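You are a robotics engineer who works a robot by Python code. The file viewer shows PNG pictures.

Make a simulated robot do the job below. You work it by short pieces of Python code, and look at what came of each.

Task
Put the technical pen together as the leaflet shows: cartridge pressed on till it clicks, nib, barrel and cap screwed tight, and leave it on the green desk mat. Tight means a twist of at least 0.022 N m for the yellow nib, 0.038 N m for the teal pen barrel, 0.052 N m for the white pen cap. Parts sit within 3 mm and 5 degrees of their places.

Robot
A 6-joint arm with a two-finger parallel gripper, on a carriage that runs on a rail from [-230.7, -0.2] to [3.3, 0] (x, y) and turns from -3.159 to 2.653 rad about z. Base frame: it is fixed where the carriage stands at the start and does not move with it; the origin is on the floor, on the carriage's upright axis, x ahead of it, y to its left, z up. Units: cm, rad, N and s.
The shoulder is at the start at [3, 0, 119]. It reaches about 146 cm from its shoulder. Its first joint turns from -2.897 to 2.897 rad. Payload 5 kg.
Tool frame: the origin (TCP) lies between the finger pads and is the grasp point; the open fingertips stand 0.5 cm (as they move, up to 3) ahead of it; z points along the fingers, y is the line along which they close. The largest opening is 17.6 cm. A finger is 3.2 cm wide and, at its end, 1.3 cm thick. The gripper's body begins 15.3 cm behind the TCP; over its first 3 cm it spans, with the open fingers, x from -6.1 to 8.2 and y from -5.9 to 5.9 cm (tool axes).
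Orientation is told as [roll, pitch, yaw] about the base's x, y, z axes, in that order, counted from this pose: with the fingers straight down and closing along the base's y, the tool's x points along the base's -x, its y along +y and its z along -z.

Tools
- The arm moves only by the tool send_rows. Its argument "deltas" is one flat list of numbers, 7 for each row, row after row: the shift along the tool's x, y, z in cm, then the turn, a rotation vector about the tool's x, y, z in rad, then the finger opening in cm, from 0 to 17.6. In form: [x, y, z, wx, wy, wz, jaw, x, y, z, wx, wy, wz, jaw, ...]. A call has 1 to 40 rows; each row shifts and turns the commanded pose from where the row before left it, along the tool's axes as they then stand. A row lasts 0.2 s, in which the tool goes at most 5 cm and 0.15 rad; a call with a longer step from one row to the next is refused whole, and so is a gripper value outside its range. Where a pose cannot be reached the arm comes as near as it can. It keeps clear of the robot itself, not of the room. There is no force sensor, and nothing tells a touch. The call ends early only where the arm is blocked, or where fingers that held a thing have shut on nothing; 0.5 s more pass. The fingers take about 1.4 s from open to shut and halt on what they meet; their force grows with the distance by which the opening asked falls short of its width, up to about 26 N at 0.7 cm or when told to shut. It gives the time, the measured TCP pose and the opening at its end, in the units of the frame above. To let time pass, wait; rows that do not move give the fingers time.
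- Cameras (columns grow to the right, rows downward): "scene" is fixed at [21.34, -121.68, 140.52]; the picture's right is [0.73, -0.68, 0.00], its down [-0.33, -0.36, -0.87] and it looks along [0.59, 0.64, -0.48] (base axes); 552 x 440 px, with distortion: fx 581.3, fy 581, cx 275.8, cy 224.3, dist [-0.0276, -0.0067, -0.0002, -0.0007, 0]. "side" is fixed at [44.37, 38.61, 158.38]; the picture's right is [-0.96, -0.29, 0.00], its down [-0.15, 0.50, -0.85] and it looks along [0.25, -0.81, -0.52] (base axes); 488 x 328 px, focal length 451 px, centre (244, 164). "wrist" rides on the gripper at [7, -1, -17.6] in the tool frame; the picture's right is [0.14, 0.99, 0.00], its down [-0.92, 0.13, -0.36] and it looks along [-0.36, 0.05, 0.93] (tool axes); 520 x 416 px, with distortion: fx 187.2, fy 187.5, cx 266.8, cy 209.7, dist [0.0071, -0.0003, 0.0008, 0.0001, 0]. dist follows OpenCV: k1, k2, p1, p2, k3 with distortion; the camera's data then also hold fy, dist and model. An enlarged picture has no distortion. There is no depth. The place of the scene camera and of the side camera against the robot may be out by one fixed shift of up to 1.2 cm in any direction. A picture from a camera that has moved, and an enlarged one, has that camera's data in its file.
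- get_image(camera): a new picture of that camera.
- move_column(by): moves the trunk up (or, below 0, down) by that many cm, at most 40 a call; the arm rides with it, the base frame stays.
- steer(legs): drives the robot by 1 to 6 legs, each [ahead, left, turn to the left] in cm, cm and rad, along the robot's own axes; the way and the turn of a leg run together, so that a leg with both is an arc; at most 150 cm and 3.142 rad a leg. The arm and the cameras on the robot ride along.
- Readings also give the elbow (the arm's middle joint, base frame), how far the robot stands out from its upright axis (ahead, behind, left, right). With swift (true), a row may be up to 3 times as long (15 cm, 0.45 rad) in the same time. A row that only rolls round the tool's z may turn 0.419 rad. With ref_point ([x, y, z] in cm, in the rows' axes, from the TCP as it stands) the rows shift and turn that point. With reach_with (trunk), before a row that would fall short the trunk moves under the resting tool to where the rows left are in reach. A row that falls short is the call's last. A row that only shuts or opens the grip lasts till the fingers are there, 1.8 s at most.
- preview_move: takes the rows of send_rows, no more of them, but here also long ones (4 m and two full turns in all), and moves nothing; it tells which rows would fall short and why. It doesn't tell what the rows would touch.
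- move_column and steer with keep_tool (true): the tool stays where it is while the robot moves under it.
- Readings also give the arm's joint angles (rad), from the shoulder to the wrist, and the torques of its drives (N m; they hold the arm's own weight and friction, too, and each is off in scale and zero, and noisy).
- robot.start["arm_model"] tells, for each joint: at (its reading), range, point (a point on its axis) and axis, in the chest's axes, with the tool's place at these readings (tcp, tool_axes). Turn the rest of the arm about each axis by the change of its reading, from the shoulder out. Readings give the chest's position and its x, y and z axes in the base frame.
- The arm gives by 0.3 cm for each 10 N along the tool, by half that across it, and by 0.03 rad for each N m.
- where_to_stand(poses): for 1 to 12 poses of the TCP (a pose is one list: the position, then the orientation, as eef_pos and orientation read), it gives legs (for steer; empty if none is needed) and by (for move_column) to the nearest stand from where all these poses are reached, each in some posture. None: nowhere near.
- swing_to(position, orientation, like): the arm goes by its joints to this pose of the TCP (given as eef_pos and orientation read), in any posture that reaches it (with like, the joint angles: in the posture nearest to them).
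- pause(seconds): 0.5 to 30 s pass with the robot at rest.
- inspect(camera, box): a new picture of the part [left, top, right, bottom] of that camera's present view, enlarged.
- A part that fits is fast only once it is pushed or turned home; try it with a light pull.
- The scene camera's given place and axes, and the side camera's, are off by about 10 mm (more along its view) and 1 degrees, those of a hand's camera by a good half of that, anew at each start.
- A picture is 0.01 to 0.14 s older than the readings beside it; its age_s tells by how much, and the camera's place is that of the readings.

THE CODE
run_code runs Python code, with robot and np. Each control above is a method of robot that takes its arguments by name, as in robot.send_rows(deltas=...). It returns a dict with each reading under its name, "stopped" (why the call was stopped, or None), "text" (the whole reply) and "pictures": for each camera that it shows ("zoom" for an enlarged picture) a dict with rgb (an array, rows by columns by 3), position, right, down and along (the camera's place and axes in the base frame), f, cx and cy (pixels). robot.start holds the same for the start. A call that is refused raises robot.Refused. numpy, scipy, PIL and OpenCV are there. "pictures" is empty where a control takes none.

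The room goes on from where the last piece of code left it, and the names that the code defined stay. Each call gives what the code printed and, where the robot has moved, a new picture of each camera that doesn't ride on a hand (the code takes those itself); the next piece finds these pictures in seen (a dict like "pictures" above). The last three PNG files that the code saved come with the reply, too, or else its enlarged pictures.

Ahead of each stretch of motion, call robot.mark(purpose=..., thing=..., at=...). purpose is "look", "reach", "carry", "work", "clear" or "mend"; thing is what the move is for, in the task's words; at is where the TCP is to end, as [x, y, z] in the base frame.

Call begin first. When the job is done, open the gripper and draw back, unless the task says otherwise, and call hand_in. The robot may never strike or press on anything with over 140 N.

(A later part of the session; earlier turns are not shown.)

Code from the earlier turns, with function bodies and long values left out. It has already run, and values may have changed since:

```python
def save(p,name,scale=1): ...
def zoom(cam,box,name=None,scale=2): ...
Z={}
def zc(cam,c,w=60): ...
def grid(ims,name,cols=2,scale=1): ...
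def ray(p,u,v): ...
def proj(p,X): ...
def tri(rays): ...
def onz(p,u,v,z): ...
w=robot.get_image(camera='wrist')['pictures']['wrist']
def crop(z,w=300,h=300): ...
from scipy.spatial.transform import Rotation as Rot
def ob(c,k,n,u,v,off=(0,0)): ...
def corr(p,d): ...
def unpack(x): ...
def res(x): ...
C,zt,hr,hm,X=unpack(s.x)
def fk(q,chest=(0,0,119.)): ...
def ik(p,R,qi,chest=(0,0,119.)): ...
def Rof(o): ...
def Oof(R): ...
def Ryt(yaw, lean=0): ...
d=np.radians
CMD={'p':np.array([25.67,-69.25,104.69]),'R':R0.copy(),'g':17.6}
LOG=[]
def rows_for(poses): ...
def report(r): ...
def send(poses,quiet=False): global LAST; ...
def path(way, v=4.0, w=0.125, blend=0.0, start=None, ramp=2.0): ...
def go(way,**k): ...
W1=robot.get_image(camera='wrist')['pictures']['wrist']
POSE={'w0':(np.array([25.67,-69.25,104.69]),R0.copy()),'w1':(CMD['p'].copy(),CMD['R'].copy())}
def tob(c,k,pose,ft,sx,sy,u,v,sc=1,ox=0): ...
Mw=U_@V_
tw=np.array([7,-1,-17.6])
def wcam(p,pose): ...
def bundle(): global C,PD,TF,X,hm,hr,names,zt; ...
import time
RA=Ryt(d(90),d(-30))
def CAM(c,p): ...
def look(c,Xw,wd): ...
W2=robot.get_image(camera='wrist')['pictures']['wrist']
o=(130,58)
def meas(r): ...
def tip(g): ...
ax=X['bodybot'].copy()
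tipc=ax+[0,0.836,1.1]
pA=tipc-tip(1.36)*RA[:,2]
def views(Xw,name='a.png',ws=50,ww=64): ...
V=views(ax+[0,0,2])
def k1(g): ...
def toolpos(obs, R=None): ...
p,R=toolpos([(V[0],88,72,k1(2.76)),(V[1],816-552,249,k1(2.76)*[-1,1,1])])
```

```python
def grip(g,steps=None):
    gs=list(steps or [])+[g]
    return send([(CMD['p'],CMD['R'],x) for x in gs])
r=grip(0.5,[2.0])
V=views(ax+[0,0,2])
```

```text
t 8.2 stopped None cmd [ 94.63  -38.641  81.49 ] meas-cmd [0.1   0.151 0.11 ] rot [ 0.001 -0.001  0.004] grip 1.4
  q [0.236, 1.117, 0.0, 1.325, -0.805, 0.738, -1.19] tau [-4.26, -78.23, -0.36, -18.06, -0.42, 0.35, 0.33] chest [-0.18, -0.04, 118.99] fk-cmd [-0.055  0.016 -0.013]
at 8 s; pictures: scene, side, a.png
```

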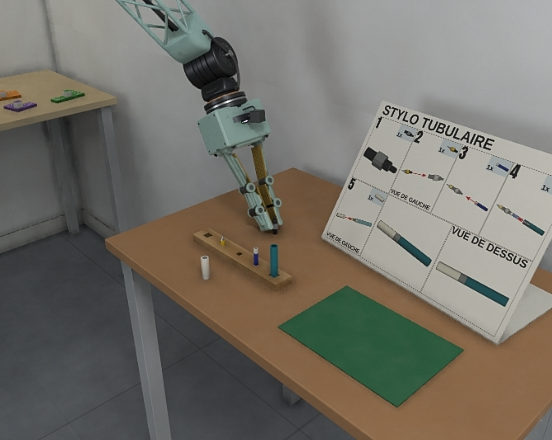

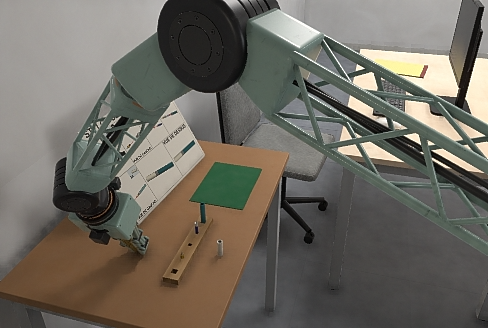

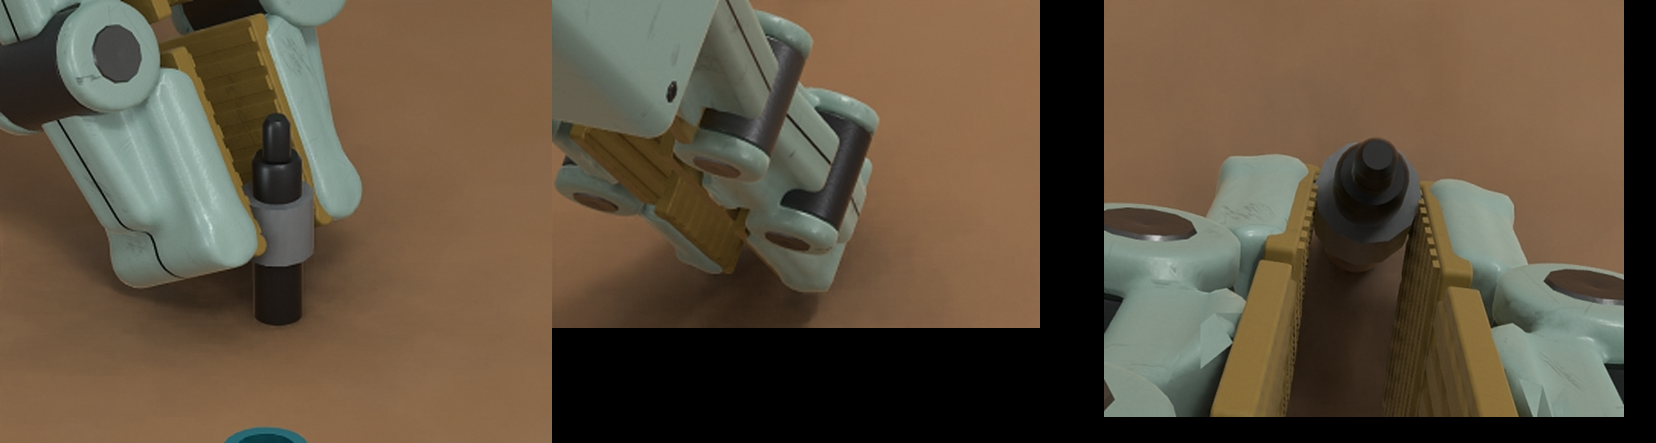

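```python
p,R=toolpos([(V[0],118,53.5,k1(1.4)),(V[1],786-552,240.5,k1(1.4)*[-1,1,1])])
cA=R.T@(ax+[0,0,2]-p);print(cA);cA[1]=0
def at(pt,R,off,g): return (np.array(pt,float)-R@np.array(off,float),R,g)
Lp=np.array([92,-32,zt]);RL=Ryt(d(90),d(60))
robot.mark(purpose='carry',thing='grey pen body',at=list(at(Lp+[0,0,.7],RL,cA,0)[0]))
r=go([at(ax+[0,0.3,4.2],Ryt(d(90),d(-22)),cA,.5),at(Lp+[0.5,-1,3.5],Ryt(d(90),d(40)),cA,.5),at(Lp+[0,0,1.25],RL,cA,.5)],v=2,blend=1)
V=views(Lp+[0,0,1.2],ws=56)
```

```text
tool-cmd [ 0.108  0.044 -0.046] err [0.015 0.015]
[1.236 0.118 2.602]
t 11.6 stopped None cmd [ 92.    -33.635  81.43 ] meas-cmd [-0.16   0.095 -0.04 ] rot [-0.    -0.004 -0.001] grip 1.4
  q [0.613, 1.534, 0.0, 0.541, 0.808, 1.763, -2.325] tau [-4.42, -85.2, 0.03, -20.8, 2.35, 2.0, 0.31] chest [-0.18, -0.03, 119.0] fk-cmd [-0.185  0.063 -0.018]
at 12 s; pictures: scene, side, a.png
```

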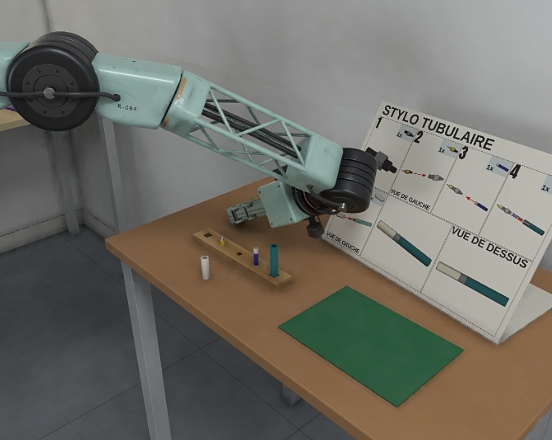

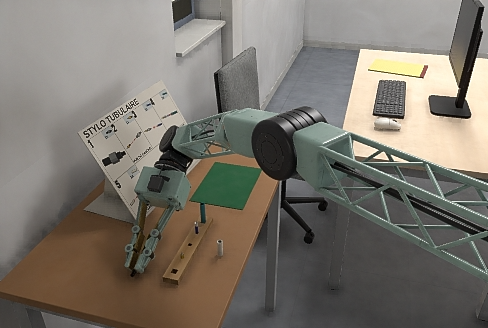

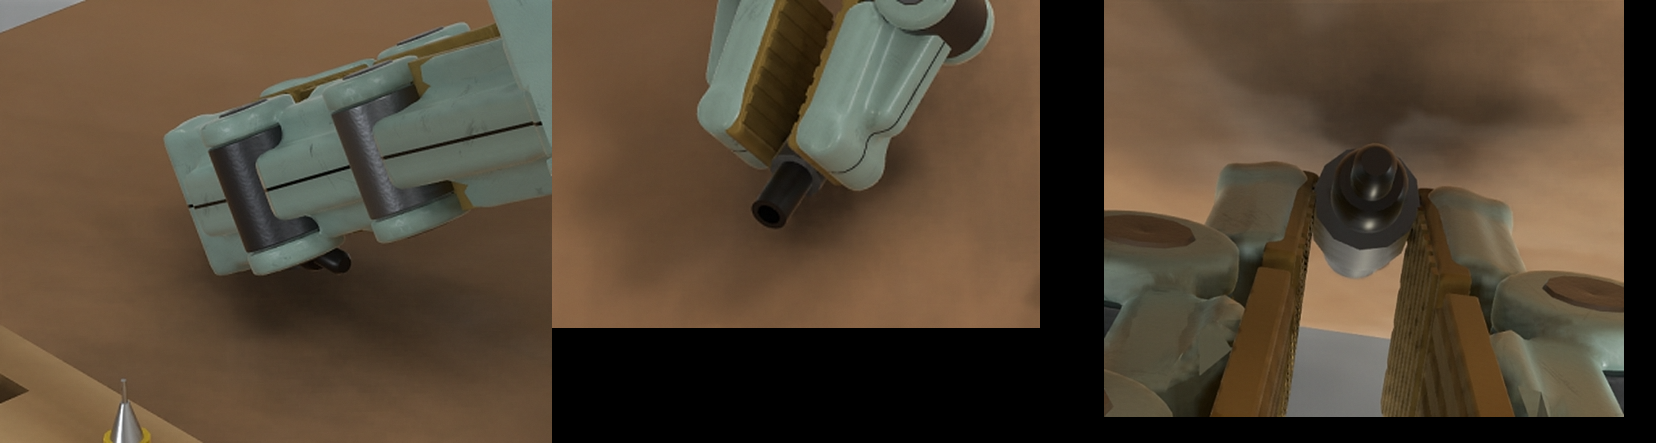

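```python
aN=np.array([.5,0,-.866])
p,R=toolpos([(V[0],343,262,cA+2.2*aN),(V[1],769-552,213,cA-2*aN)]);print(p+R@cA-[0,0,zt])
p,R=toolpos([(V[0],240,109.5,k1(1.4)*[-1,1,1]),(V[1],769-552,213,cA-2*aN)]);print(p+R@cA-[0,0,zt])
v=look('side',CMD['p']-2*RL[:,2],70);v2=look('scene',CMD['p']+RL@[7,0,-18],110);grid([v,v2],'a.png',2,1.5)
```

```text
tool-cmd [-0.184 -0.275 -0.036] err [0.008 0.008]
[ 91.827 -32.277   1.212]
tool-cmd [-0.188 -0.292 -0.077] err [0.018 0.018]
[ 91.822 -32.294   1.172]
at 12 s; pictures: a.png
```

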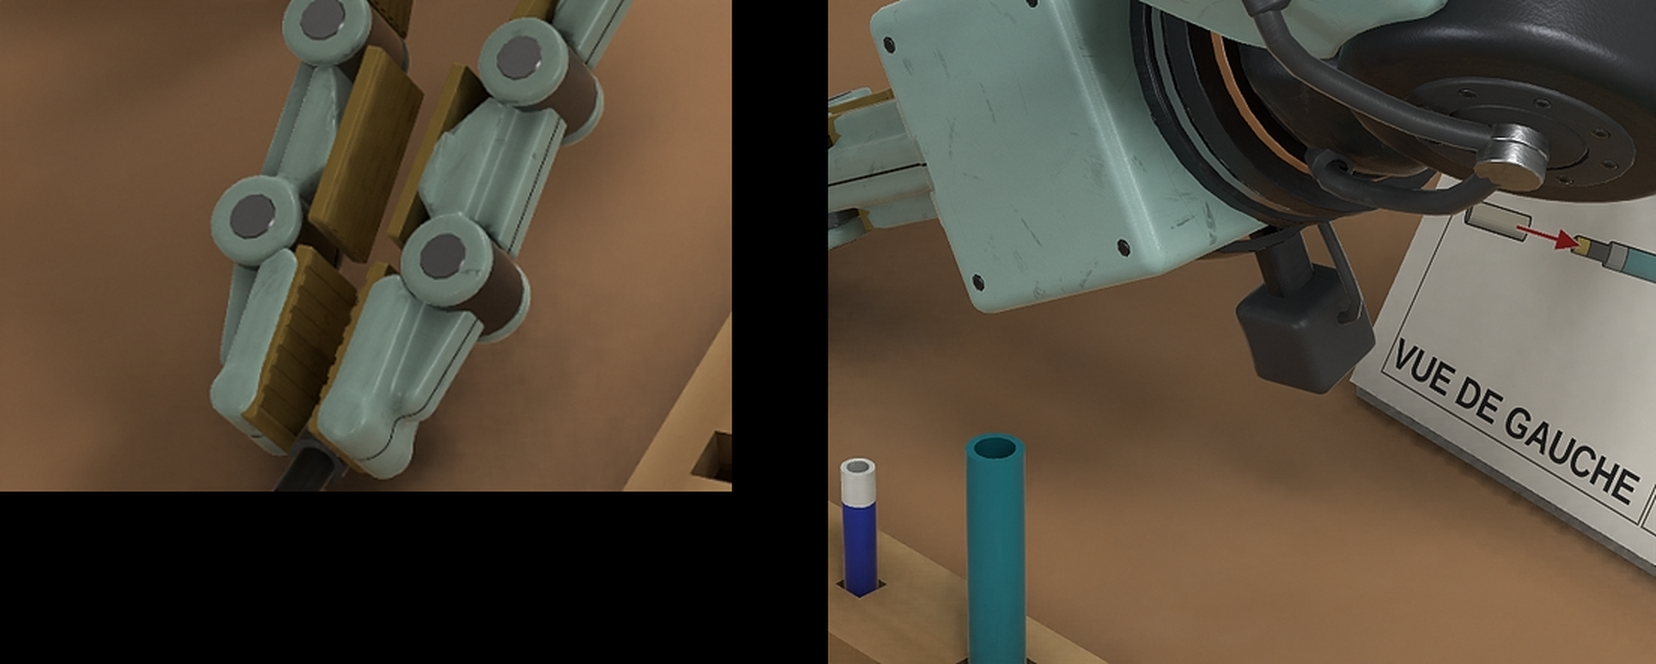

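```python
POSE['w3']=meas(LAST);Z['sd','f3']=v['raw'];Z['sc','f3']=V[0]['raw'];Z['w3','f']=V[2]['raw']
for ft,sx,sy,u,vv in [('k1',-1,1,442,256),('k1',-1,-1,252.5,216.5)]: tob('sd','f3','w3',ft,sx,sy,u,vv,1.5)
tob('sc','f3','w3','k1',-1,1,240,109.5);tob('w3','f','w3','k1',1,-1,1147-1104,231)
robot.mark(purpose='carry',thing='grey pen body',at=list(CMD['p']-[0,0,.5]))
p1=CMD['p']-[0,0,.5]
r=send(path([(p1,RL,.5)],v=.5)+[(p1,RL,.5),(p1,RL,1.7),(p1,RL,2.8)])
V=views(Lp+[0,0,.7],ws=56)
bundle()
```

```text
t 13.3 stopped None cmd [ 92.    -33.635  80.93 ] meas-cmd [-0.19   0.085 -0.01 ] rot [-0.002 -0.003 -0.003] grip 2.79
  q [0.613, 1.546, 0.0, 0.52, 0.808, 1.77, -2.318] tau [-3.93, -85.29, -2.06, -20.3, 2.46, 1.77, -0.07] chest [-0.18, -0.03, 119.0] fk-cmd [-0.121 -0.023  0.081]
50.214271766359886 {'sc': array([-0.483,  0.442,  3.583,  0.004, -0.003,  0.008]), 'sd': array([0.632, 0.335, 0.196, 0.011, 0.014, 0.011]), 'w': array([ 0.148,  0.774,  0.285,  0.006, -0.006, -0.006])} 78.00681337206274 1.593119492126265 0.22050459087268767 sd [0.025 0.034 0.061 0.001 0.001 0.001 0.059 0.021 0.03 ]
{('w0', 'k1'): array([ 1.706, 10.674, -4.018]), ('w0', 'tip'): array([1.592, 8.827, 0.354]), ('w1', 'k1'): array([ 1.737,  3.805, -1.563]), ('w1', 'k2'): array([ 1.739,  3.921, -6.556]), ('w1', 'tip'): array([1.61 , 2.048, 2.968]), ('w2', 'k1'): array([ 1.714,  3.201, -1.628]), ('w2', 'k2'): array([ 1.702,  3.318, -6.661]), ('w2', 'tip'): array([1.581, 1.45 , 2.896]), ('w3', 'k1'): array([ 1.734,  2.426, -1.792])}
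{'w0': array([-0.002, -0.008,  0.003, -0.   , -0.   , -0.   ]), 'w1': array([-0.009,  0.053, -0.043,  0.001,  0.002, -0.   ]), 'w2': array([ 0.032, -0.015,  0.031, -0.   , -0.   ,  0.001]), 'w3': array([-0.011, -0.006,  0.002,  0.   , -0.   , -0.   ])}
[(('sd', 'l2'), -1.8), (('sd', 'rNL'), -1.9), (('sd', 'rNR'), -2.5), (('w2', 'm2'), -3.4), (('sd', 'w1', 'k2', -1, -1), 2.1), (('w2', 'w2', 'tip', -1, 1), -2.0), (('sc', 'w3', 'k1', -1, 1), -1.9)]
bodytop [ 94.654 -40.874  82.197] [0.032 0.036 0.057]
captop [ 74.181 -44.223  82.415] [0.027 0.036 0.058]
nibtip [ 82.405 -38.944  81.908] [0.027 0.035 0.057]
hole [ 82.401 -43.957  79.601] [0.028 0.035 0.056]
carttop [ 82.401 -48.953  83.01 ] [0.029 0.036 0.056]
carthole [ 82.394 -48.962  79.601] [0.032 0.039 0.056]
bartop [ 82.397 -53.969  85.718] [0.03  0.037 0.057]
barhole [ 82.395 -53.961  79.599] [0.035 0.041 0.056]
tA [ 67.396 -18.181  78.009] [0.067 0.094 0.07 ]
rNL [ 80.395 -31.45   79.598] [0.029 0.036 0.056]
rFR [ 84.396 -56.459  79.601] [0.034 0.039 0.056]
at 13 s; pictures: scene, side, a.png
```

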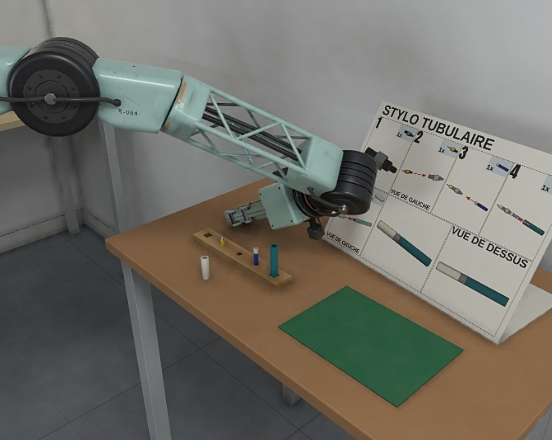

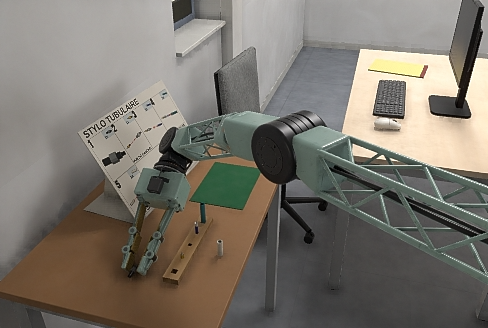

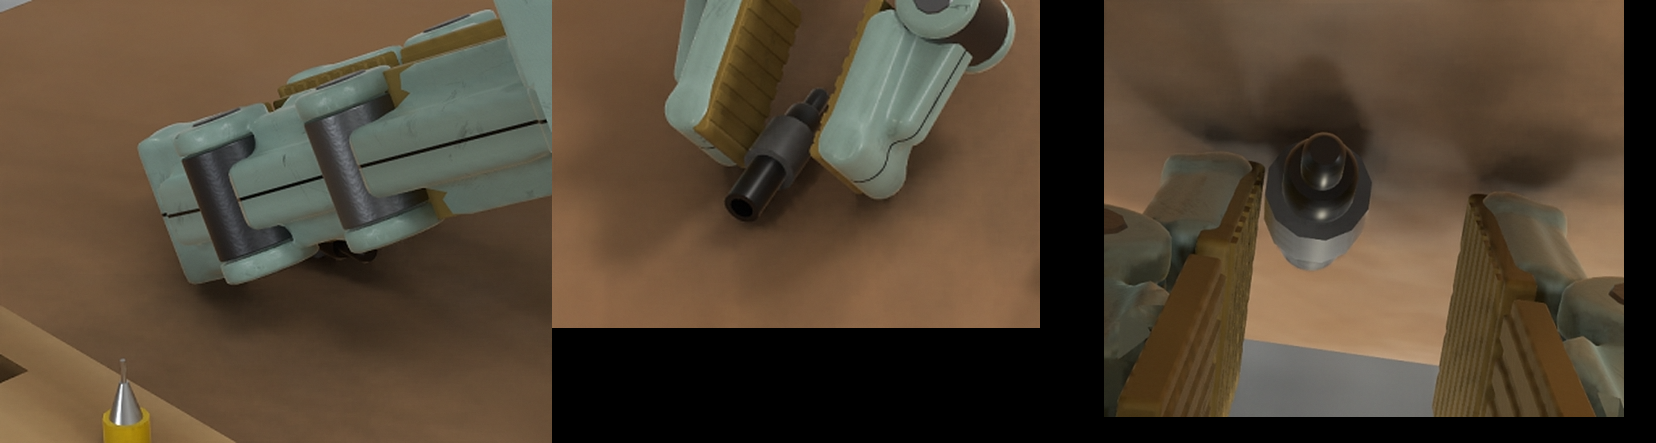

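```python
def tip(g): return 2.968-0.058*((2.7-g/2)**2-0.49)
def k1(g,held=False): return np.array([1.72,1.81+g/2-(.08 if held else 0),-1.563+tip(g)-2.968])
Lp=np.array([92.4,-32.1,zt])
a=zc('wrist',(268,190),64);time.sleep(1);b=zc('wrist',(268,190),64)
grid([a,b],'a.png',2)
print(np.abs(a['rgb'].astype(float)-b['rgb']).mean())
```

```text
3.7143792658181147
at 13 s; pictures: a.png
```

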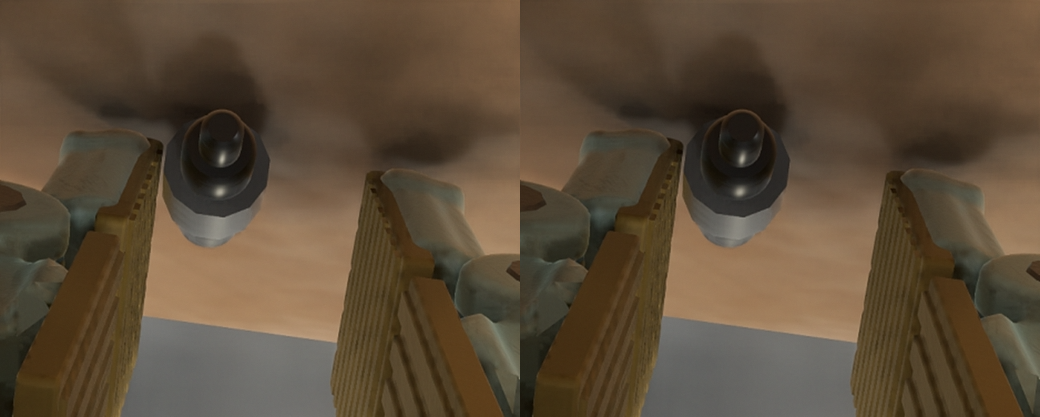

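```python
RB=Ryt(d(90),d(-78));tc=np.array([0,0,2.8]);cornerA=np.array([-1.6,0,tip(1.4)])
robot.mark(purpose='reach',thing='grey pen body',at=list(at(Lp+[0,-.2,.2],RB,cornerA,3)[0]))
t0=CMD['p']+RL@tc
r=go([at(t0+[.45,0,2.2],Ryt(d(90),d(52)),tc,3.2),at(Lp+[0,0.5,4.6],Ryt(d(90),d(-10)),tc,3.2),at(Lp+[0,0.6,1.9],RB,cornerA,3.2)],v=2,blend=1)
V=views(Lp+[0,0,1.2],ws=60)
```

```text
t 18.2 stopped None cmd [ 92.4   -29.129  82.047] meas-cmd [-0.05   0.009  0.043] rot [ 0.005 -0.005 -0.002] grip 3.2
  q [-0.038, 1.346, 0.0, 1.33, -1.438, 1.398, -0.469] tau [-3.2, -76.76, -1.54, -12.75, -0.93, 2.77, 0.09] chest [-0.2, -0.03, 119.0] fk-cmd [-0.079 -0.008 -0.035]
at 18 s; pictures: scene, side, a.png
```

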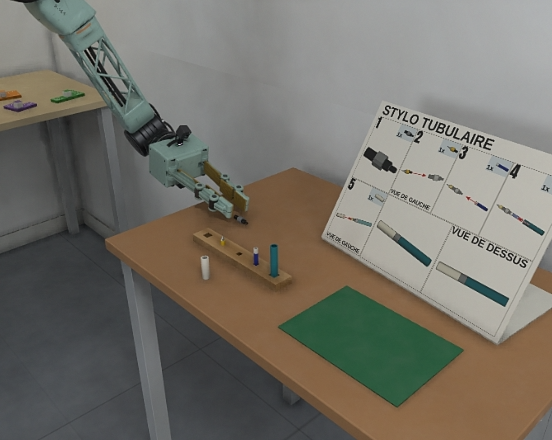

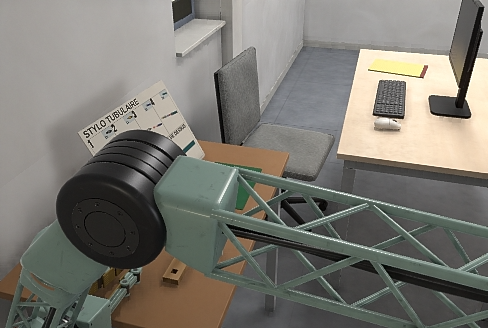

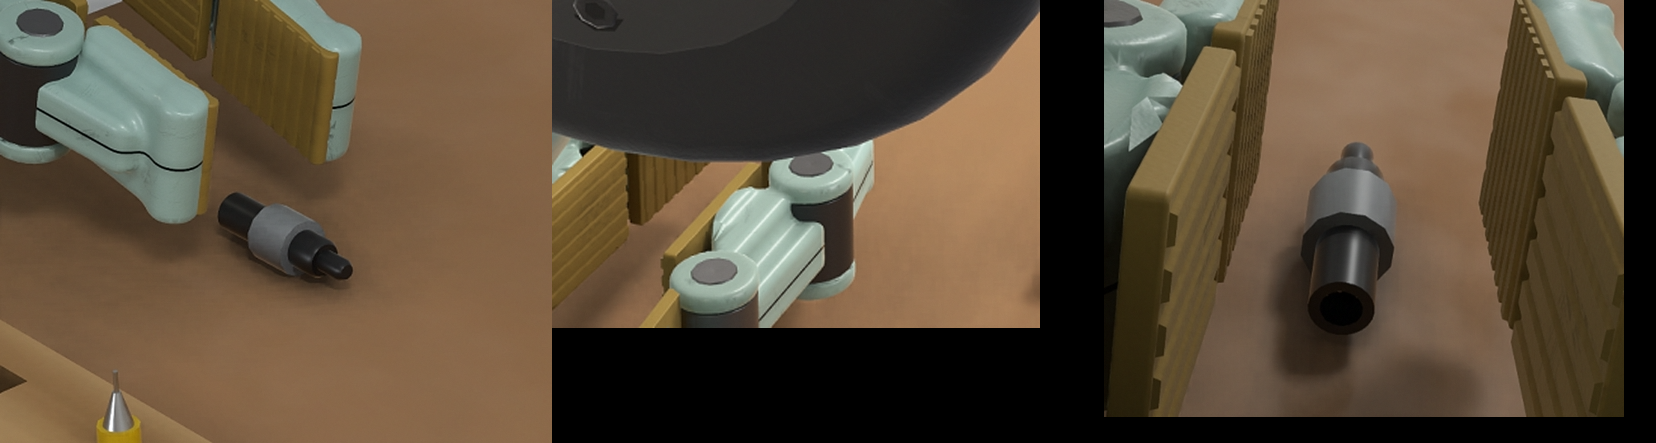

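```python
def CAM(c,p,pose=None):
    if c=='wrist': return corr(wcam(p,pose or meas(LAST)),C['w'])
    return corr(p,C['sc' if c=='scene' else 'sd'])
p,R=toolpos([(V[0],40,21.5,k1(3.2)),(V[1],811-552,165,k1(3.2))])
nt=onz(V[0],346,271,zt+.7);se=onz(CAM('wrist',V[2]['raw'],(p,R)),1341-1104,308,zt+.7)
print(nt,se, onz(CAM('wrist',V[2]['raw'],(p,R)),1357.5-1104,156,zt+.7))
```

```text
tool-cmd [ 0.07   0.073 -0.01 ] err [0.018 0.018]
[ 92.596 -34.417  78.707] [ 92.658 -30.158  78.707] [ 92.624 -34.219  78.707]
at 18 s; pictures: none, as the robot has not moved
```

```python
pB=at([92.58,-32.46,zt+.2],RB,cornerA,3)[0]
robot.mark(purpose='reach',thing='grey pen body',at=list(pB))
r=send(path([(pB,RB,2.6)],v=1)+[(pB,RB,2.0),(pB,RB,.5)])
V=views([92.6,-32.2,zt+1.6],ws=60)
```

```text
t 20.1 stopped None cmd [ 92.58  -30.089  80.347] meas-cmd [-0.18   0.009  0.073] rot [-0.001 -0.002 -0.001] grip 1.37
  q [-0.028, 1.372, 0.0, 1.309, -1.45, 1.398, -0.466] tau [-3.99, -77.33, -1.87, -13.74, -0.88, 2.77, -0.06] chest [-0.18, -0.03, 118.99] fk-cmd [-0.199  0.021  0.034]
at 20 s; pictures: scene, side, a.png
```

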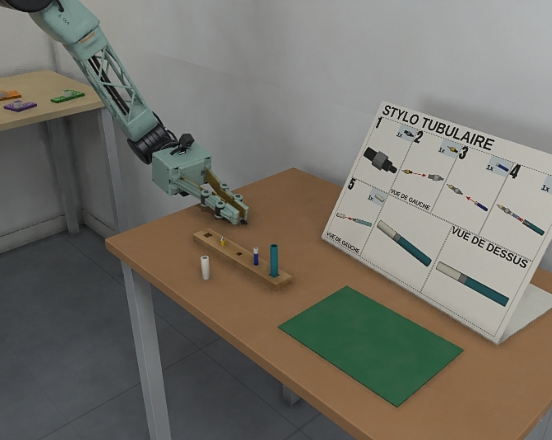

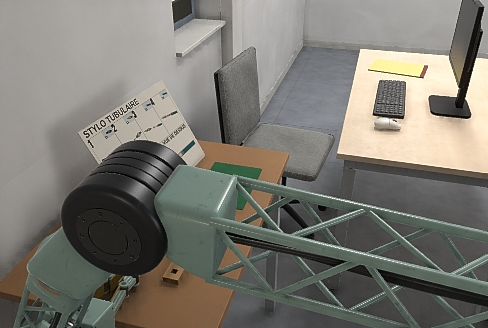

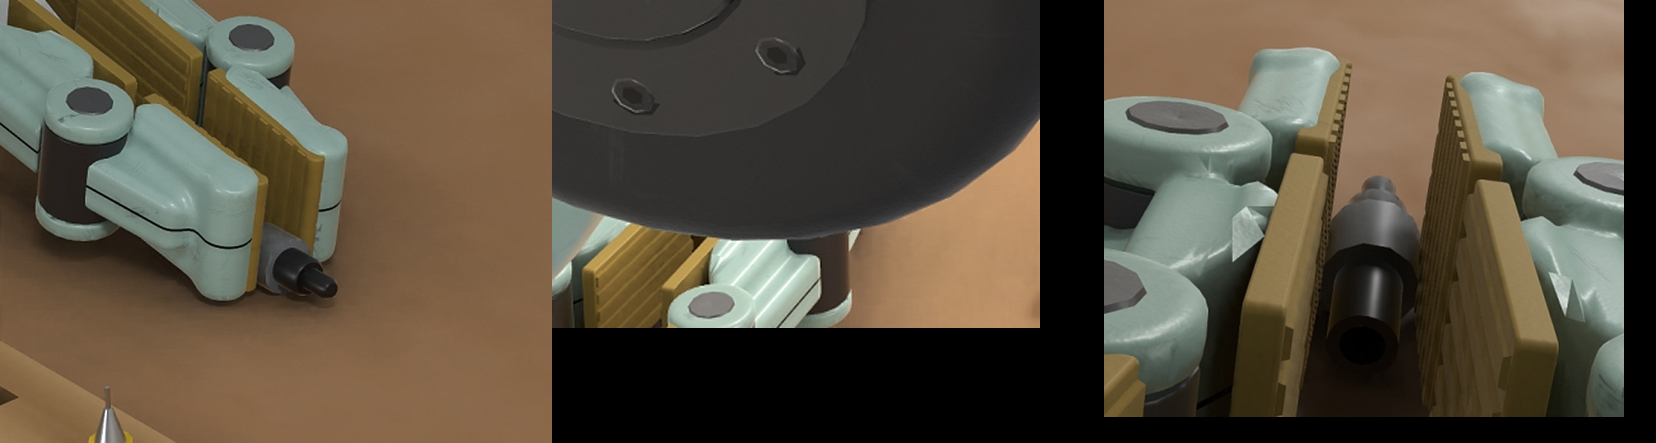

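```python
def k2(g,held=False): return k1(g,held)+[0,.117,-5.0]
p,R=toolpos([(V[0],89,99,k1(1.37,1)),(V[0],251,36.5,k1(1.37,1)*[1,-1,1]),(V[1],711-552,305,k2(1.37,1))])
nt=onz(V[0],331,290,zt+.7);nB=R.T@(nt-p);print(nt,nB);nB[1]=0
RP=Ryt(d(90),d(12));H=X['hole'].copy()
robot.mark(purpose='carry',thing='grey pen body',at=list(at(H+[0,0,-1.2],RP,nB,0)[0]))
r=go([at(nt+[0,-.5,2.2],Ryt(d(90),d(-70)),nB,.5),at(H+[3,0.5,3.5],Ryt(d(90),d(0)),nB,.5),at(H+[0,0,2],RP,nB,.5),at(H+[0,0,.5],RP,nB,.5)],v=2,blend=1)
V=views(H+[0,0,1.3],ws=50)
```

```text
tool-cmd [-0.144  0.042  0.021] err [0.022 0.038 0.031]
[ 92.396 -34.395  78.707] [-0.724  0.034  4.598]
t 23.8 stopped None cmd [ 82.401 -45.621  84.448] meas-cmd [-0.121  0.001  0.002] rot [-0.001 -0.003  0.001] grip 1.37
  q [0.585, 1.054, 0.0, 1.306, 0.223, 0.908, -2.307] tau [-4.8, -77.56, -1.21, -18.17, 0.8, 0.37, 0.11] chest [-0.17, -0.03, 119.0] fk-cmd [-0.078  0.058 -0.06 ]
at 24 s; pictures: scene, side, a.png
```

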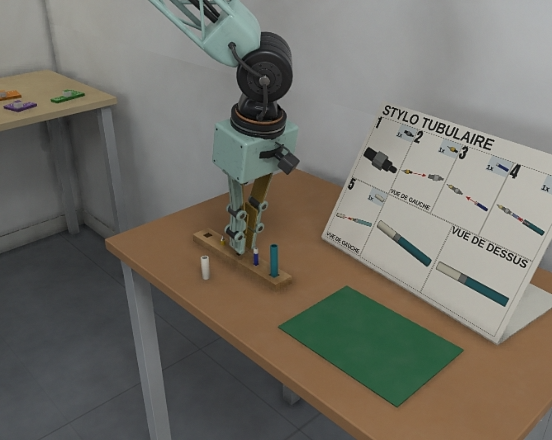

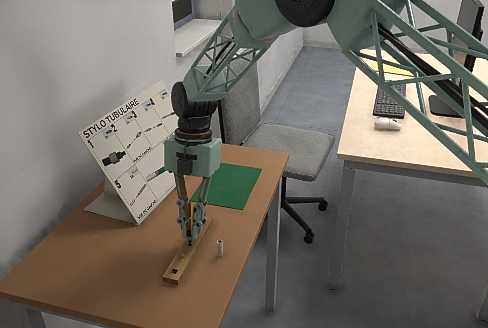

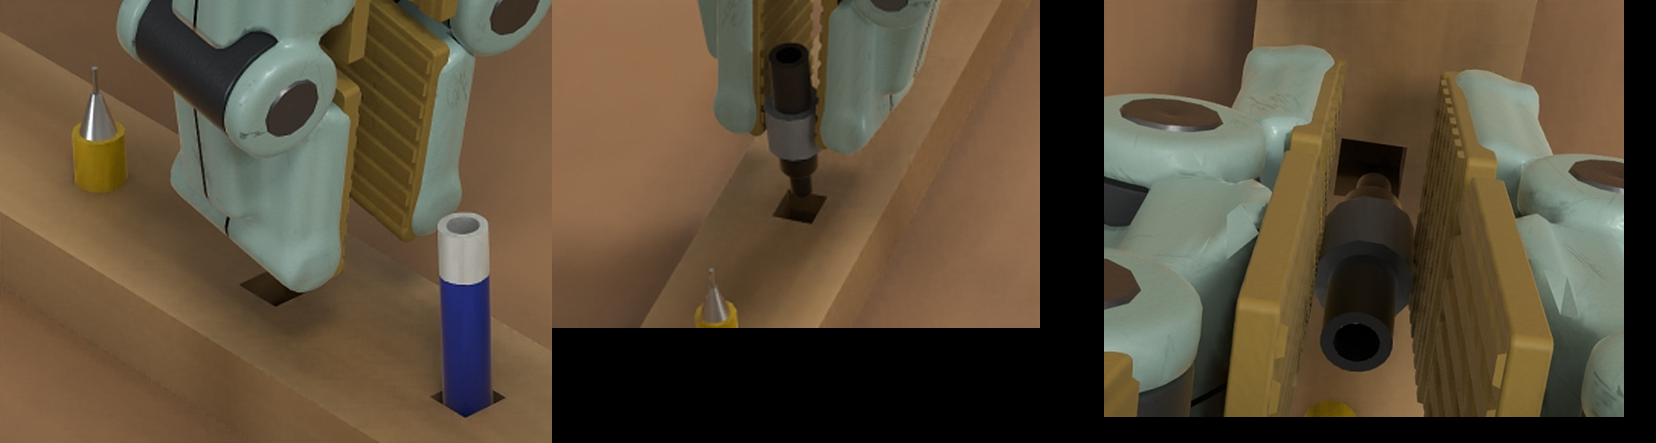

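```python
V2=[look('side',H+[0,0,2.2],28),look('wrist',H+[0,0,2.3],44)]
def bright(v,g=0.6): return (255*(np.asarray(v['rgb'])/255.)**g)
grid([bright(v) for v in V2],'a.png',2,2)
```

```text
at 24 s; pictures: none, as the robot has not moved
```

View /workdir/runs/start0/a.png

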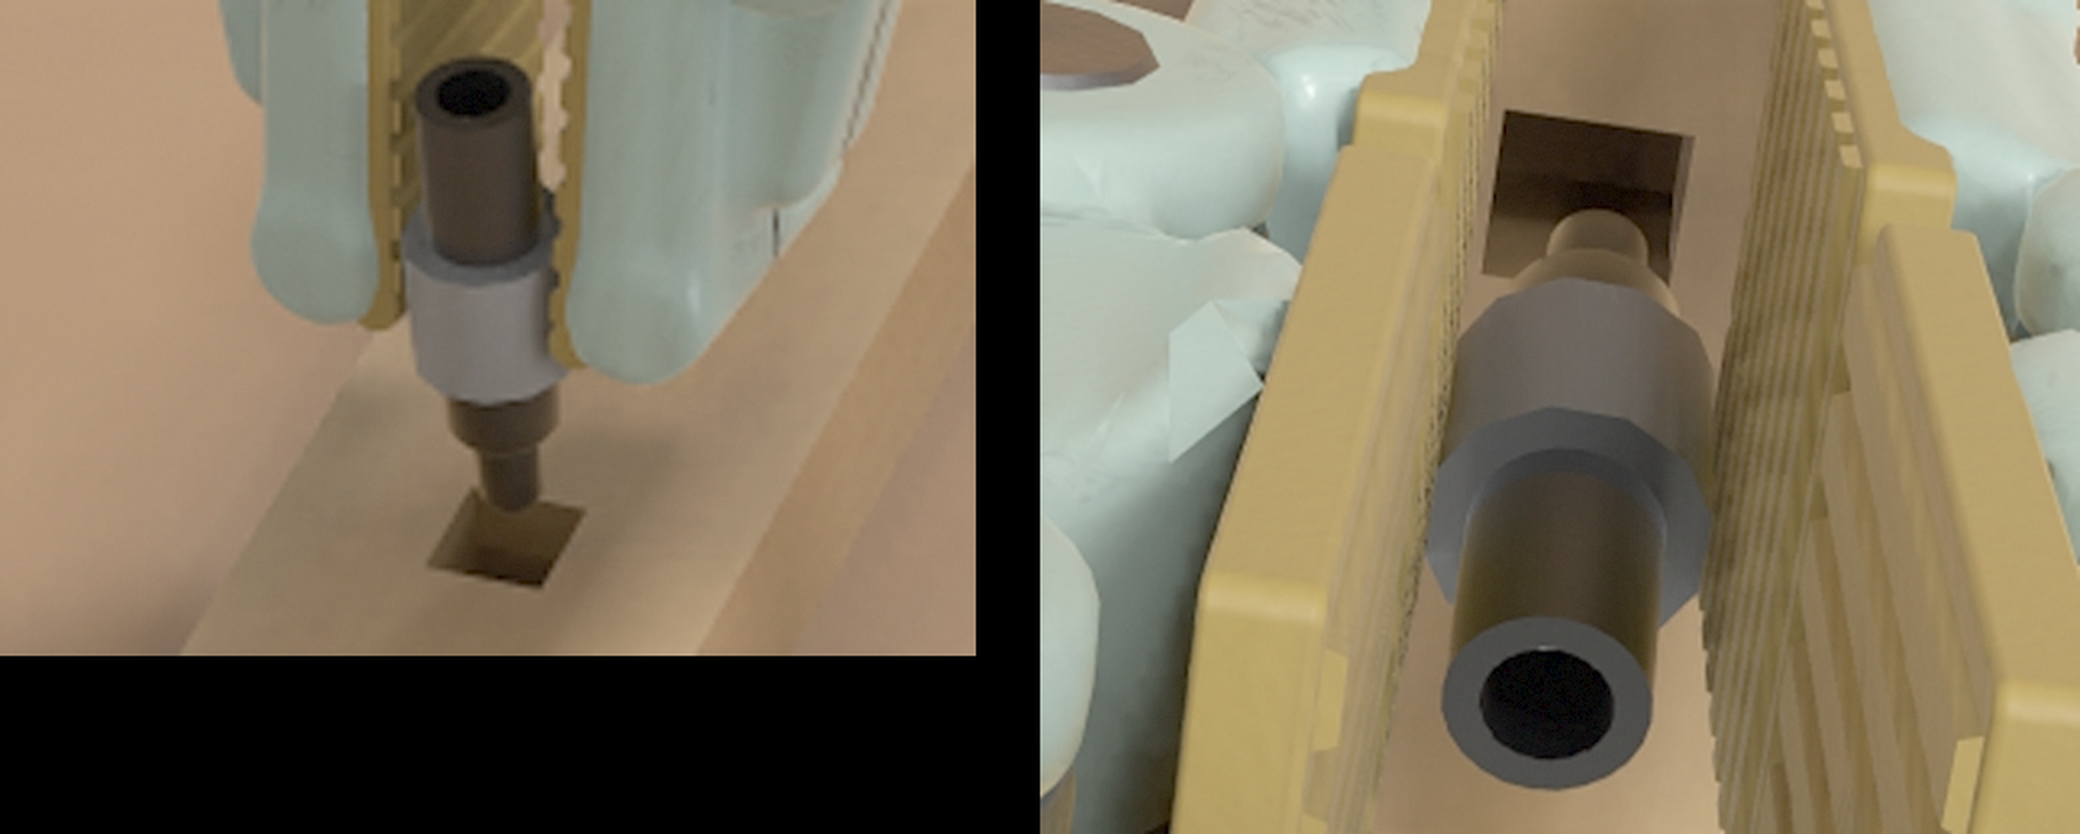

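```python
def anchor(q,u,v,Xw):
    o,dd=ray(q,u,v);e=(Xw-o)-((Xw-o)@dd)*dd;q=dict(q);q['position']=o+e;print('shift',e);return q
qs=anchor(V2[0],506.5/2,537.5/2,H);qw=anchor(V2[1],1588.5/2-520,204/2,H)
for a,b in[((472,92),(1547,702)),((482,235),(1569,528)),((511,492),(1597,252))]:
    Xp,e=tri([ray(qs,a[0]/2,a[1]/2),ray(qw,b[0]/2-520,b[1]/2)]);print(Xp-H,np.array(e))
print([onz(qw,u/2-520,v/2,H[2])-H for u,v in[(1505,109),(1695,136),(1482,272)]])
o,dd=ray(qw,1585/2-520,181/2);print('floor edge',o+dd*(H[1]-.52-o[1])/dd[1]-H)
```

```text
shift [ 0.004  0.004 -0.002]
shift [ 0.054 -0.052 -0.03 ]
[-0.013 -0.018  4.631] [0.002 0.002]
[-0.027  0.002  3.178] [0.018 0.018]
[-0.07  0.    0.5 ] [0.003 0.003]
[array([ 0.512, -0.494,  0.   ]), array([-0.5  , -0.494,  0.   ]), array([0.511, 0.505, 0.   ])]
floor edge [ 0.058 -0.52   0.709]
at 24 s; pictures: none, as the robot has not moved
```

```python
o,dd=ray(qw,1585/2-520,181/2);print('floor edge',o+dd*(H[1]+.5-o[1])/dd[1]-H)
p1=CMD['p']+[0.04,0,-1.62]
robot.mark(purpose='carry',thing='grey pen body',at=list(p1))
r=go([(p1,RP,.5)],v=.6)
V2=[look('side',H+[0,0,1.2],28),look('wrist',H+[0,0,1.],44)]
grid([bright(v) for v in V2],'a.png',2,1.5)
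```

```text
floor edge [ 0.002  0.5   -1.169]
t 25.2 stopped None cmd [ 82.441 -45.621  82.828] meas-cmd [-0.281  0.071 -0.168] rot [ 0.002 -0.004  0.002] grip 1.37
  q [0.585, 1.072, 0.0, 1.304, 0.227, 0.894, -2.311] tau [-2.9, -76.71, -1.54, -18.03, 0.65, 0.21, 0.03] chest [-0.18, -0.03, 119.0] fk-cmd [-0.129  0.11  -0.066]
at 25 s; pictures: scene, side, a.png
```

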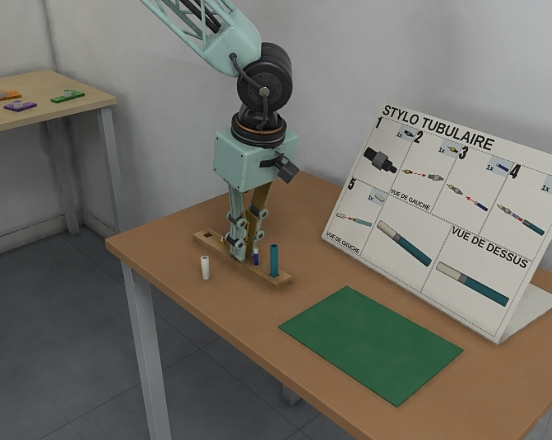

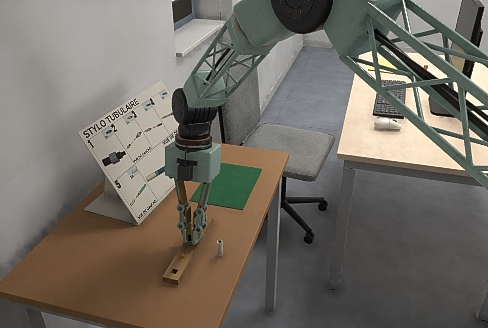

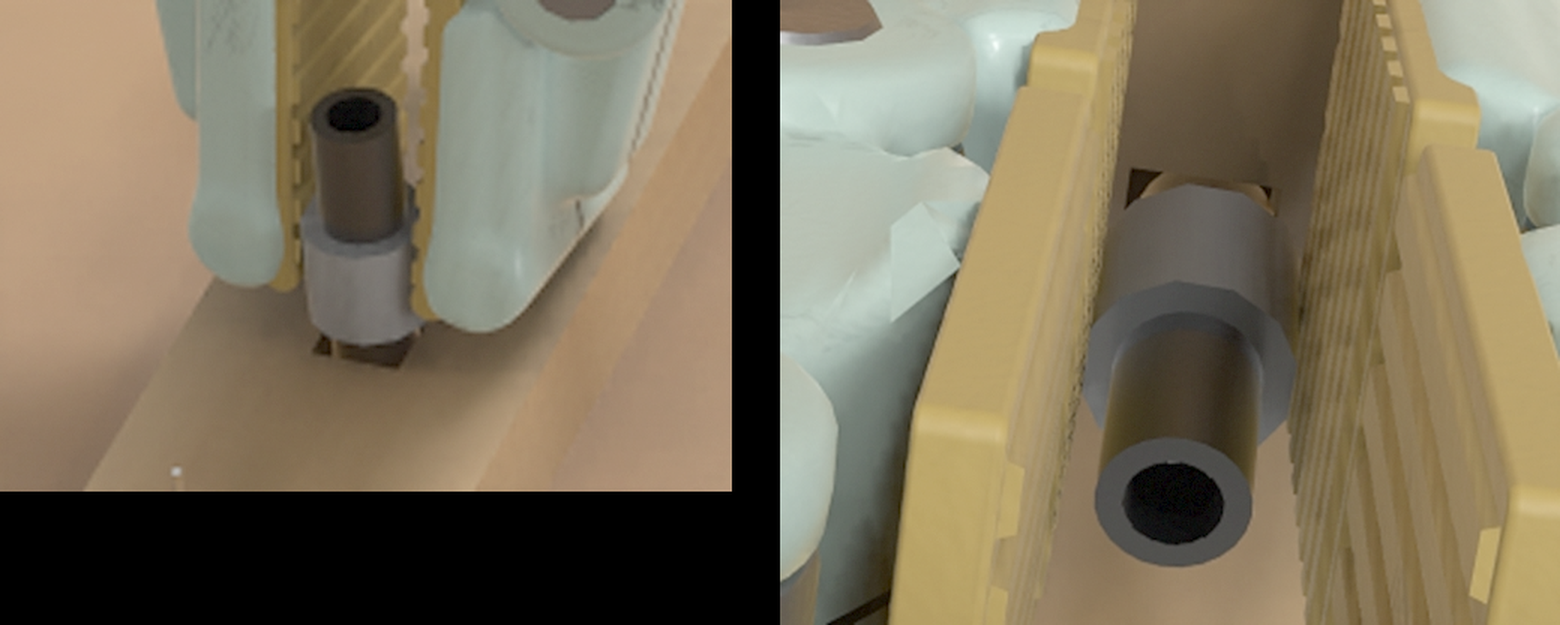

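```python
N=X['nibbot'].copy();RN=Ryt(d(135),0);zr=zt+hr
robot.mark(purpose='clear',thing='grey pen body',at=list(CMD['p']+[0,0,.3]))
p0=CMD['p'].copy()
r=send([(p0,RP,1.6),(p0+[0,0,.25],RP,2.6)])
V2=[look('side',H+[0,0,1.2],28),look('wrist',H+[0,0,1.],44)]
grid([bright(v) for v in V2],'b.png',2,1.5)
robot.mark(purpose='reach',thing='yellow nib',at=[N[0],N[1],zr+.12+tip(1)])
r=go([(p0+[0,2.5,1.8],Ryt(d(93),d(7)),2.6),((N[0]+.08,N[1],zr+1.6+tip(1)),Ryt(d(125),0),2.4),((N[0]+.08,N[1],zr+.8+tip(1)),RN,2.4)],v=2,blend=.8)
V=views(N+[0,0,1.3],ws=60)
```

```text
t 26.2 stopped None cmd [ 82.441 -45.621  83.078] meas-cmd [ 0.019  0.021 -0.078] rot [-0.    -0.004  0.002] grip 2.56
  q [0.585, 1.07, 0.0, 1.3, 0.223, 0.897, -2.309] tau [-2.95, -75.94, -3.01, -19.04, 0.99, 0.24, 0.13] chest [-0.18, -0.03, 118.99] fk-cmd [-0.001 -0.079 -0.017]
t 28.7 stopped None cmd [ 82.485 -38.943  83.116] meas-cmd [ 0.005  0.043 -0.066] rot [-0.001 -0.001  0.006] grip 2.29
  q [0.456, 0.984, 0.0, 1.513, 0.002, 0.642, -2.817] tau [-2.45, -73.06, -1.09, -14.61, 0.42, -0.28, 0.02] chest [-0.18, -0.02, 119.0] fk-cmd [ 0.026  0.002 -0.094]
at 29 s; pictures: scene, side, b.png, a.png
```

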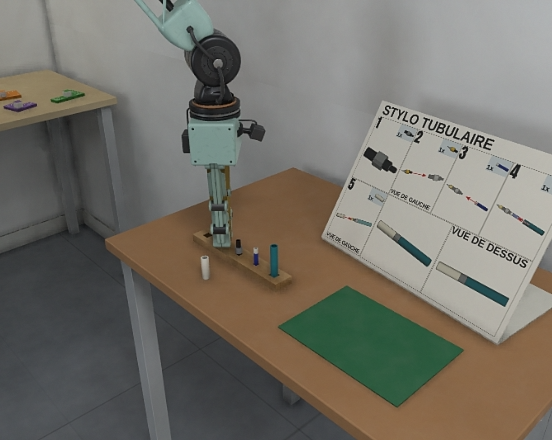

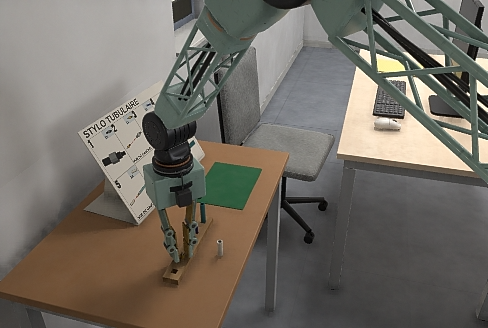

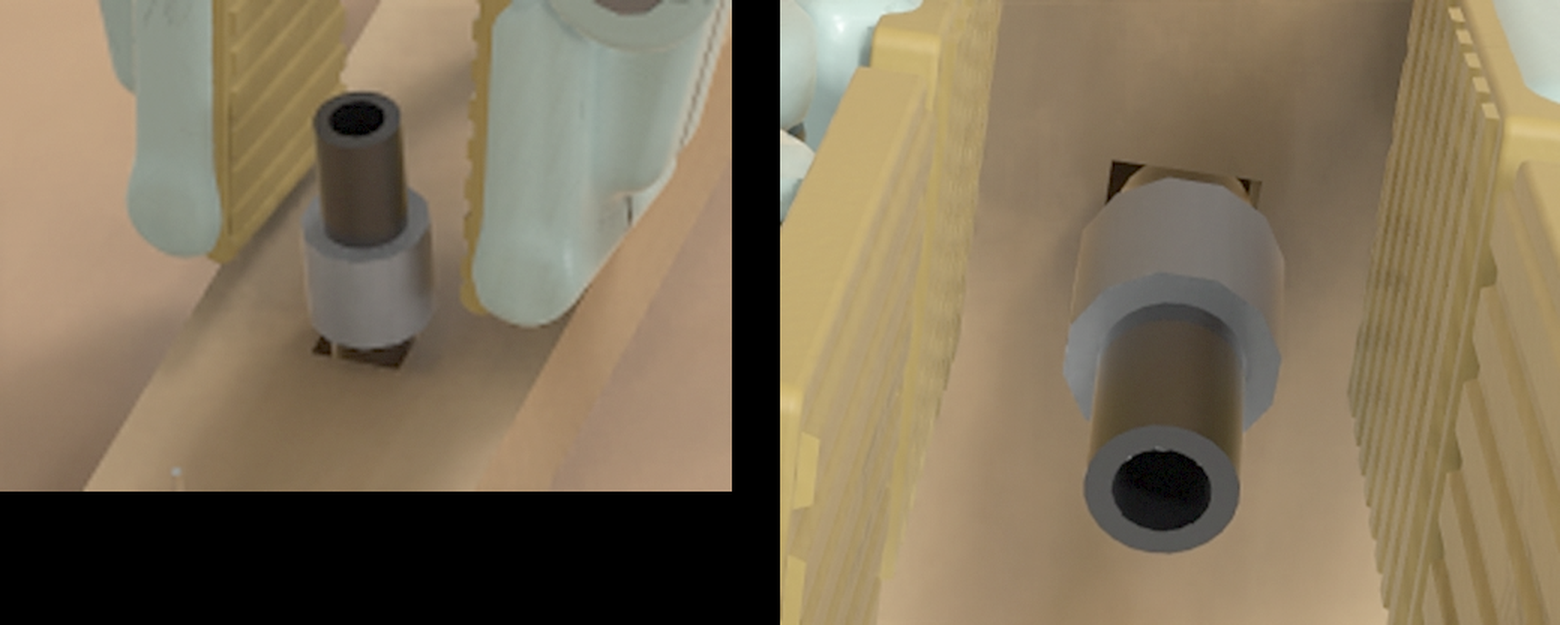

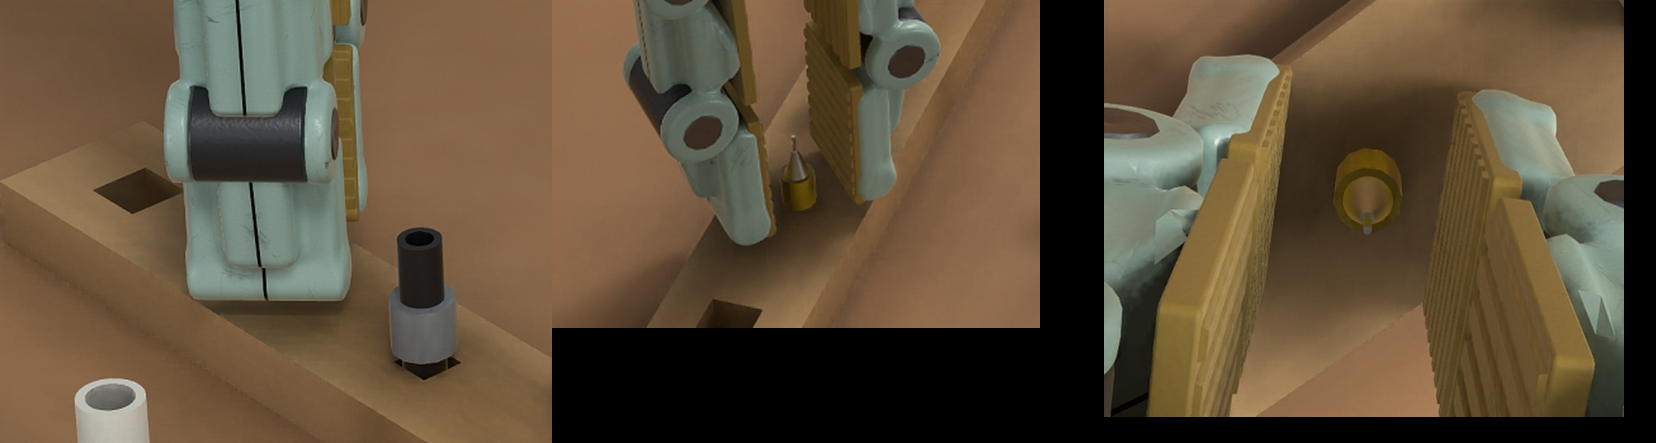

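```python
g=2.29
p,R=toolpos([(V[0],335,131,k1(g)),(V[1],906-552,61,k1(g)*[-1,1,1]),(V[1],700-552,132,k1(g)*[-1,-1,1])])
print('nib in tool',R.T@(N-p))
print('wrist',onz(CAM('wrist',V[2]['raw'],(p,R)),1367-1104,230,X['nibtip'][2])-X['nibtip'])
print('socket',onz(V[0],420,239,zr+3.0)-H)
```

```text
tool-cmd [ 0.05   0.084 -0.074] err [0.01  0.018 0.028]
nib in tool [-0.038  0.155  3.437]
wrist [0.032 0.013 0.   ]
socket [-0.039  0.011  2.999]
at 29 s; pictures: none, as the robot has not moved
```

```python
p1=CMD['p']+[-.12,-.07,-.55]
r=send(path([(p1,RN,1.7)],v=.5)+[(p1,RN,0.0)])
V=views(N+[0,0,1.3],ws=60)
```

```text
t 29.9 stopped None cmd [ 82.365 -39.013  82.566] meas-cmd [-0.165  0.193 -0.036] rot [-0.002  0.001  0.006] grip 0.92
  q [0.456, 0.988, 0.0, 1.518, 0.002, 0.635, -2.819] tau [-5.17, -71.96, -1.98, -16.97, 0.58, 0.04, -0.07] chest [-0.18, -0.03, 118.99] fk-cmd [-0.082  0.183 -0.066]
at 30 s; pictures: scene, side, a.png
```

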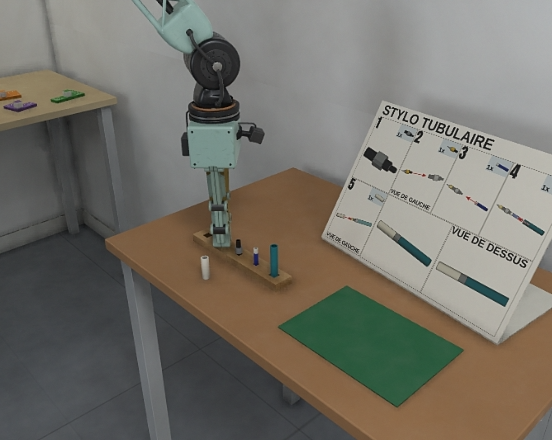

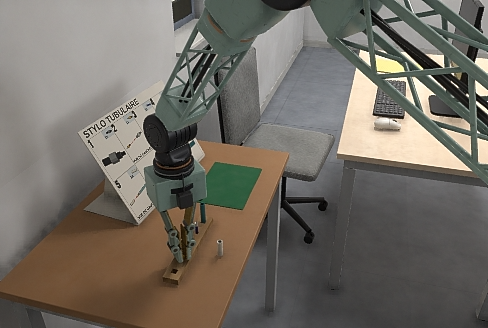

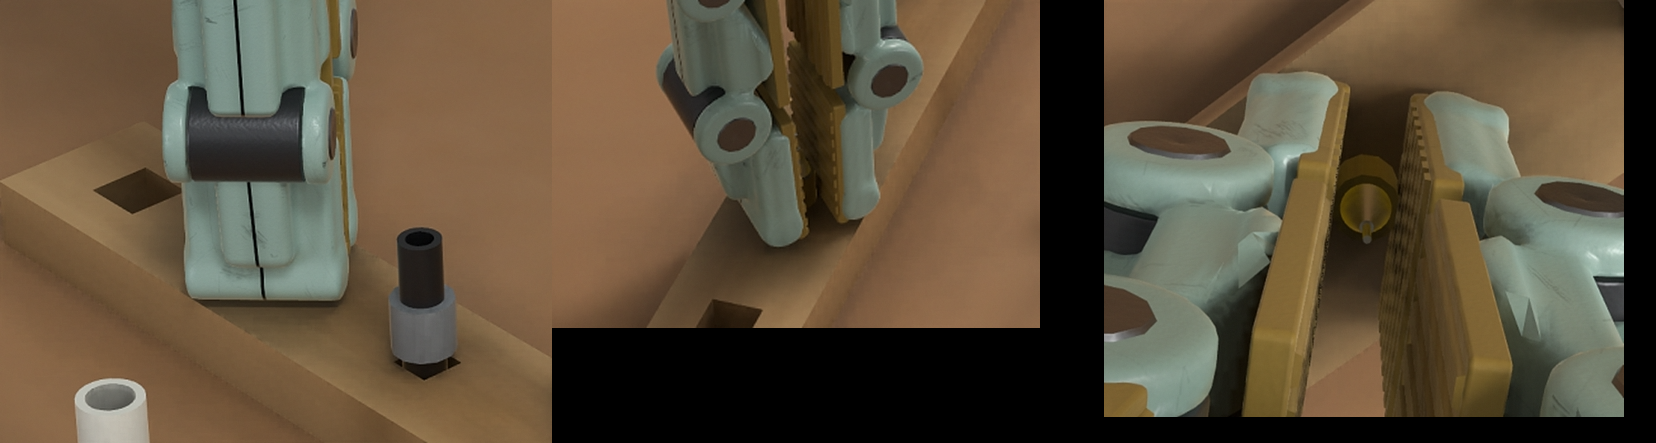

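```python
g=.92
p,R=toolpos([(V[0],332,131,k1(g,1)),(V[1],889.5-552,79.5,k1(g,1)*[-1,1,1]),(V[1],735.5-552,135,k1(g,1)*[-1,-1,1])])
nN=R.T@(N-p);print('nib in tool',nN)
print('wrist',onz(CAM('wrist',V[2]['raw'],(p,R)),1367-1104,239,X['nibtip'][2])-X['nibtip'])
S=H+[-.03,.01,3.0]
p0=CMD['p'].copy();pS=S-RN@nN
robot.mark(purpose='carry',thing='yellow nib',at=list(pS))
r=go([(p0+[0,0,2],RN,0),(p0+[0,-.7,4.9],RN,0),(pS+[0,0,2.3],RN,0),(pS+[0,0,1.4],RN,0)],v=1.5,blend=.6)
V=[look('scene',S+[0,0,.8],36),look('side',S+[0,0,.8],30),look('wrist',S+[0,0,1.5],44)];grid([bright(v,.75) for v in V],'a.png',3,1.15)
```

```text
tool-cmd [-0.056  0.139 -0.017] err [0.004 0.042 0.043]
nib in tool [ 0.115 -0.02   2.944]
wrist [-0.043 -0.027  0.   ]
t 32.1 stopped None cmd [ 82.276 -43.879  86.945] meas-cmd [-0.076  0.099  0.015] rot [-0.002  0.001  0.006] grip 0.92
  q [0.504, 0.963, 0.0, 1.452, 0.0, 0.726, -2.866] tau [-3.49, -74.87, -2.0, -19.03, 0.6, -0.15, 0.16] chest [-0.18, -0.03, 118.99] fk-cmd [ 0.003  0.17  -0.026]
at 32 s; pictures: scene, side, a.png
```

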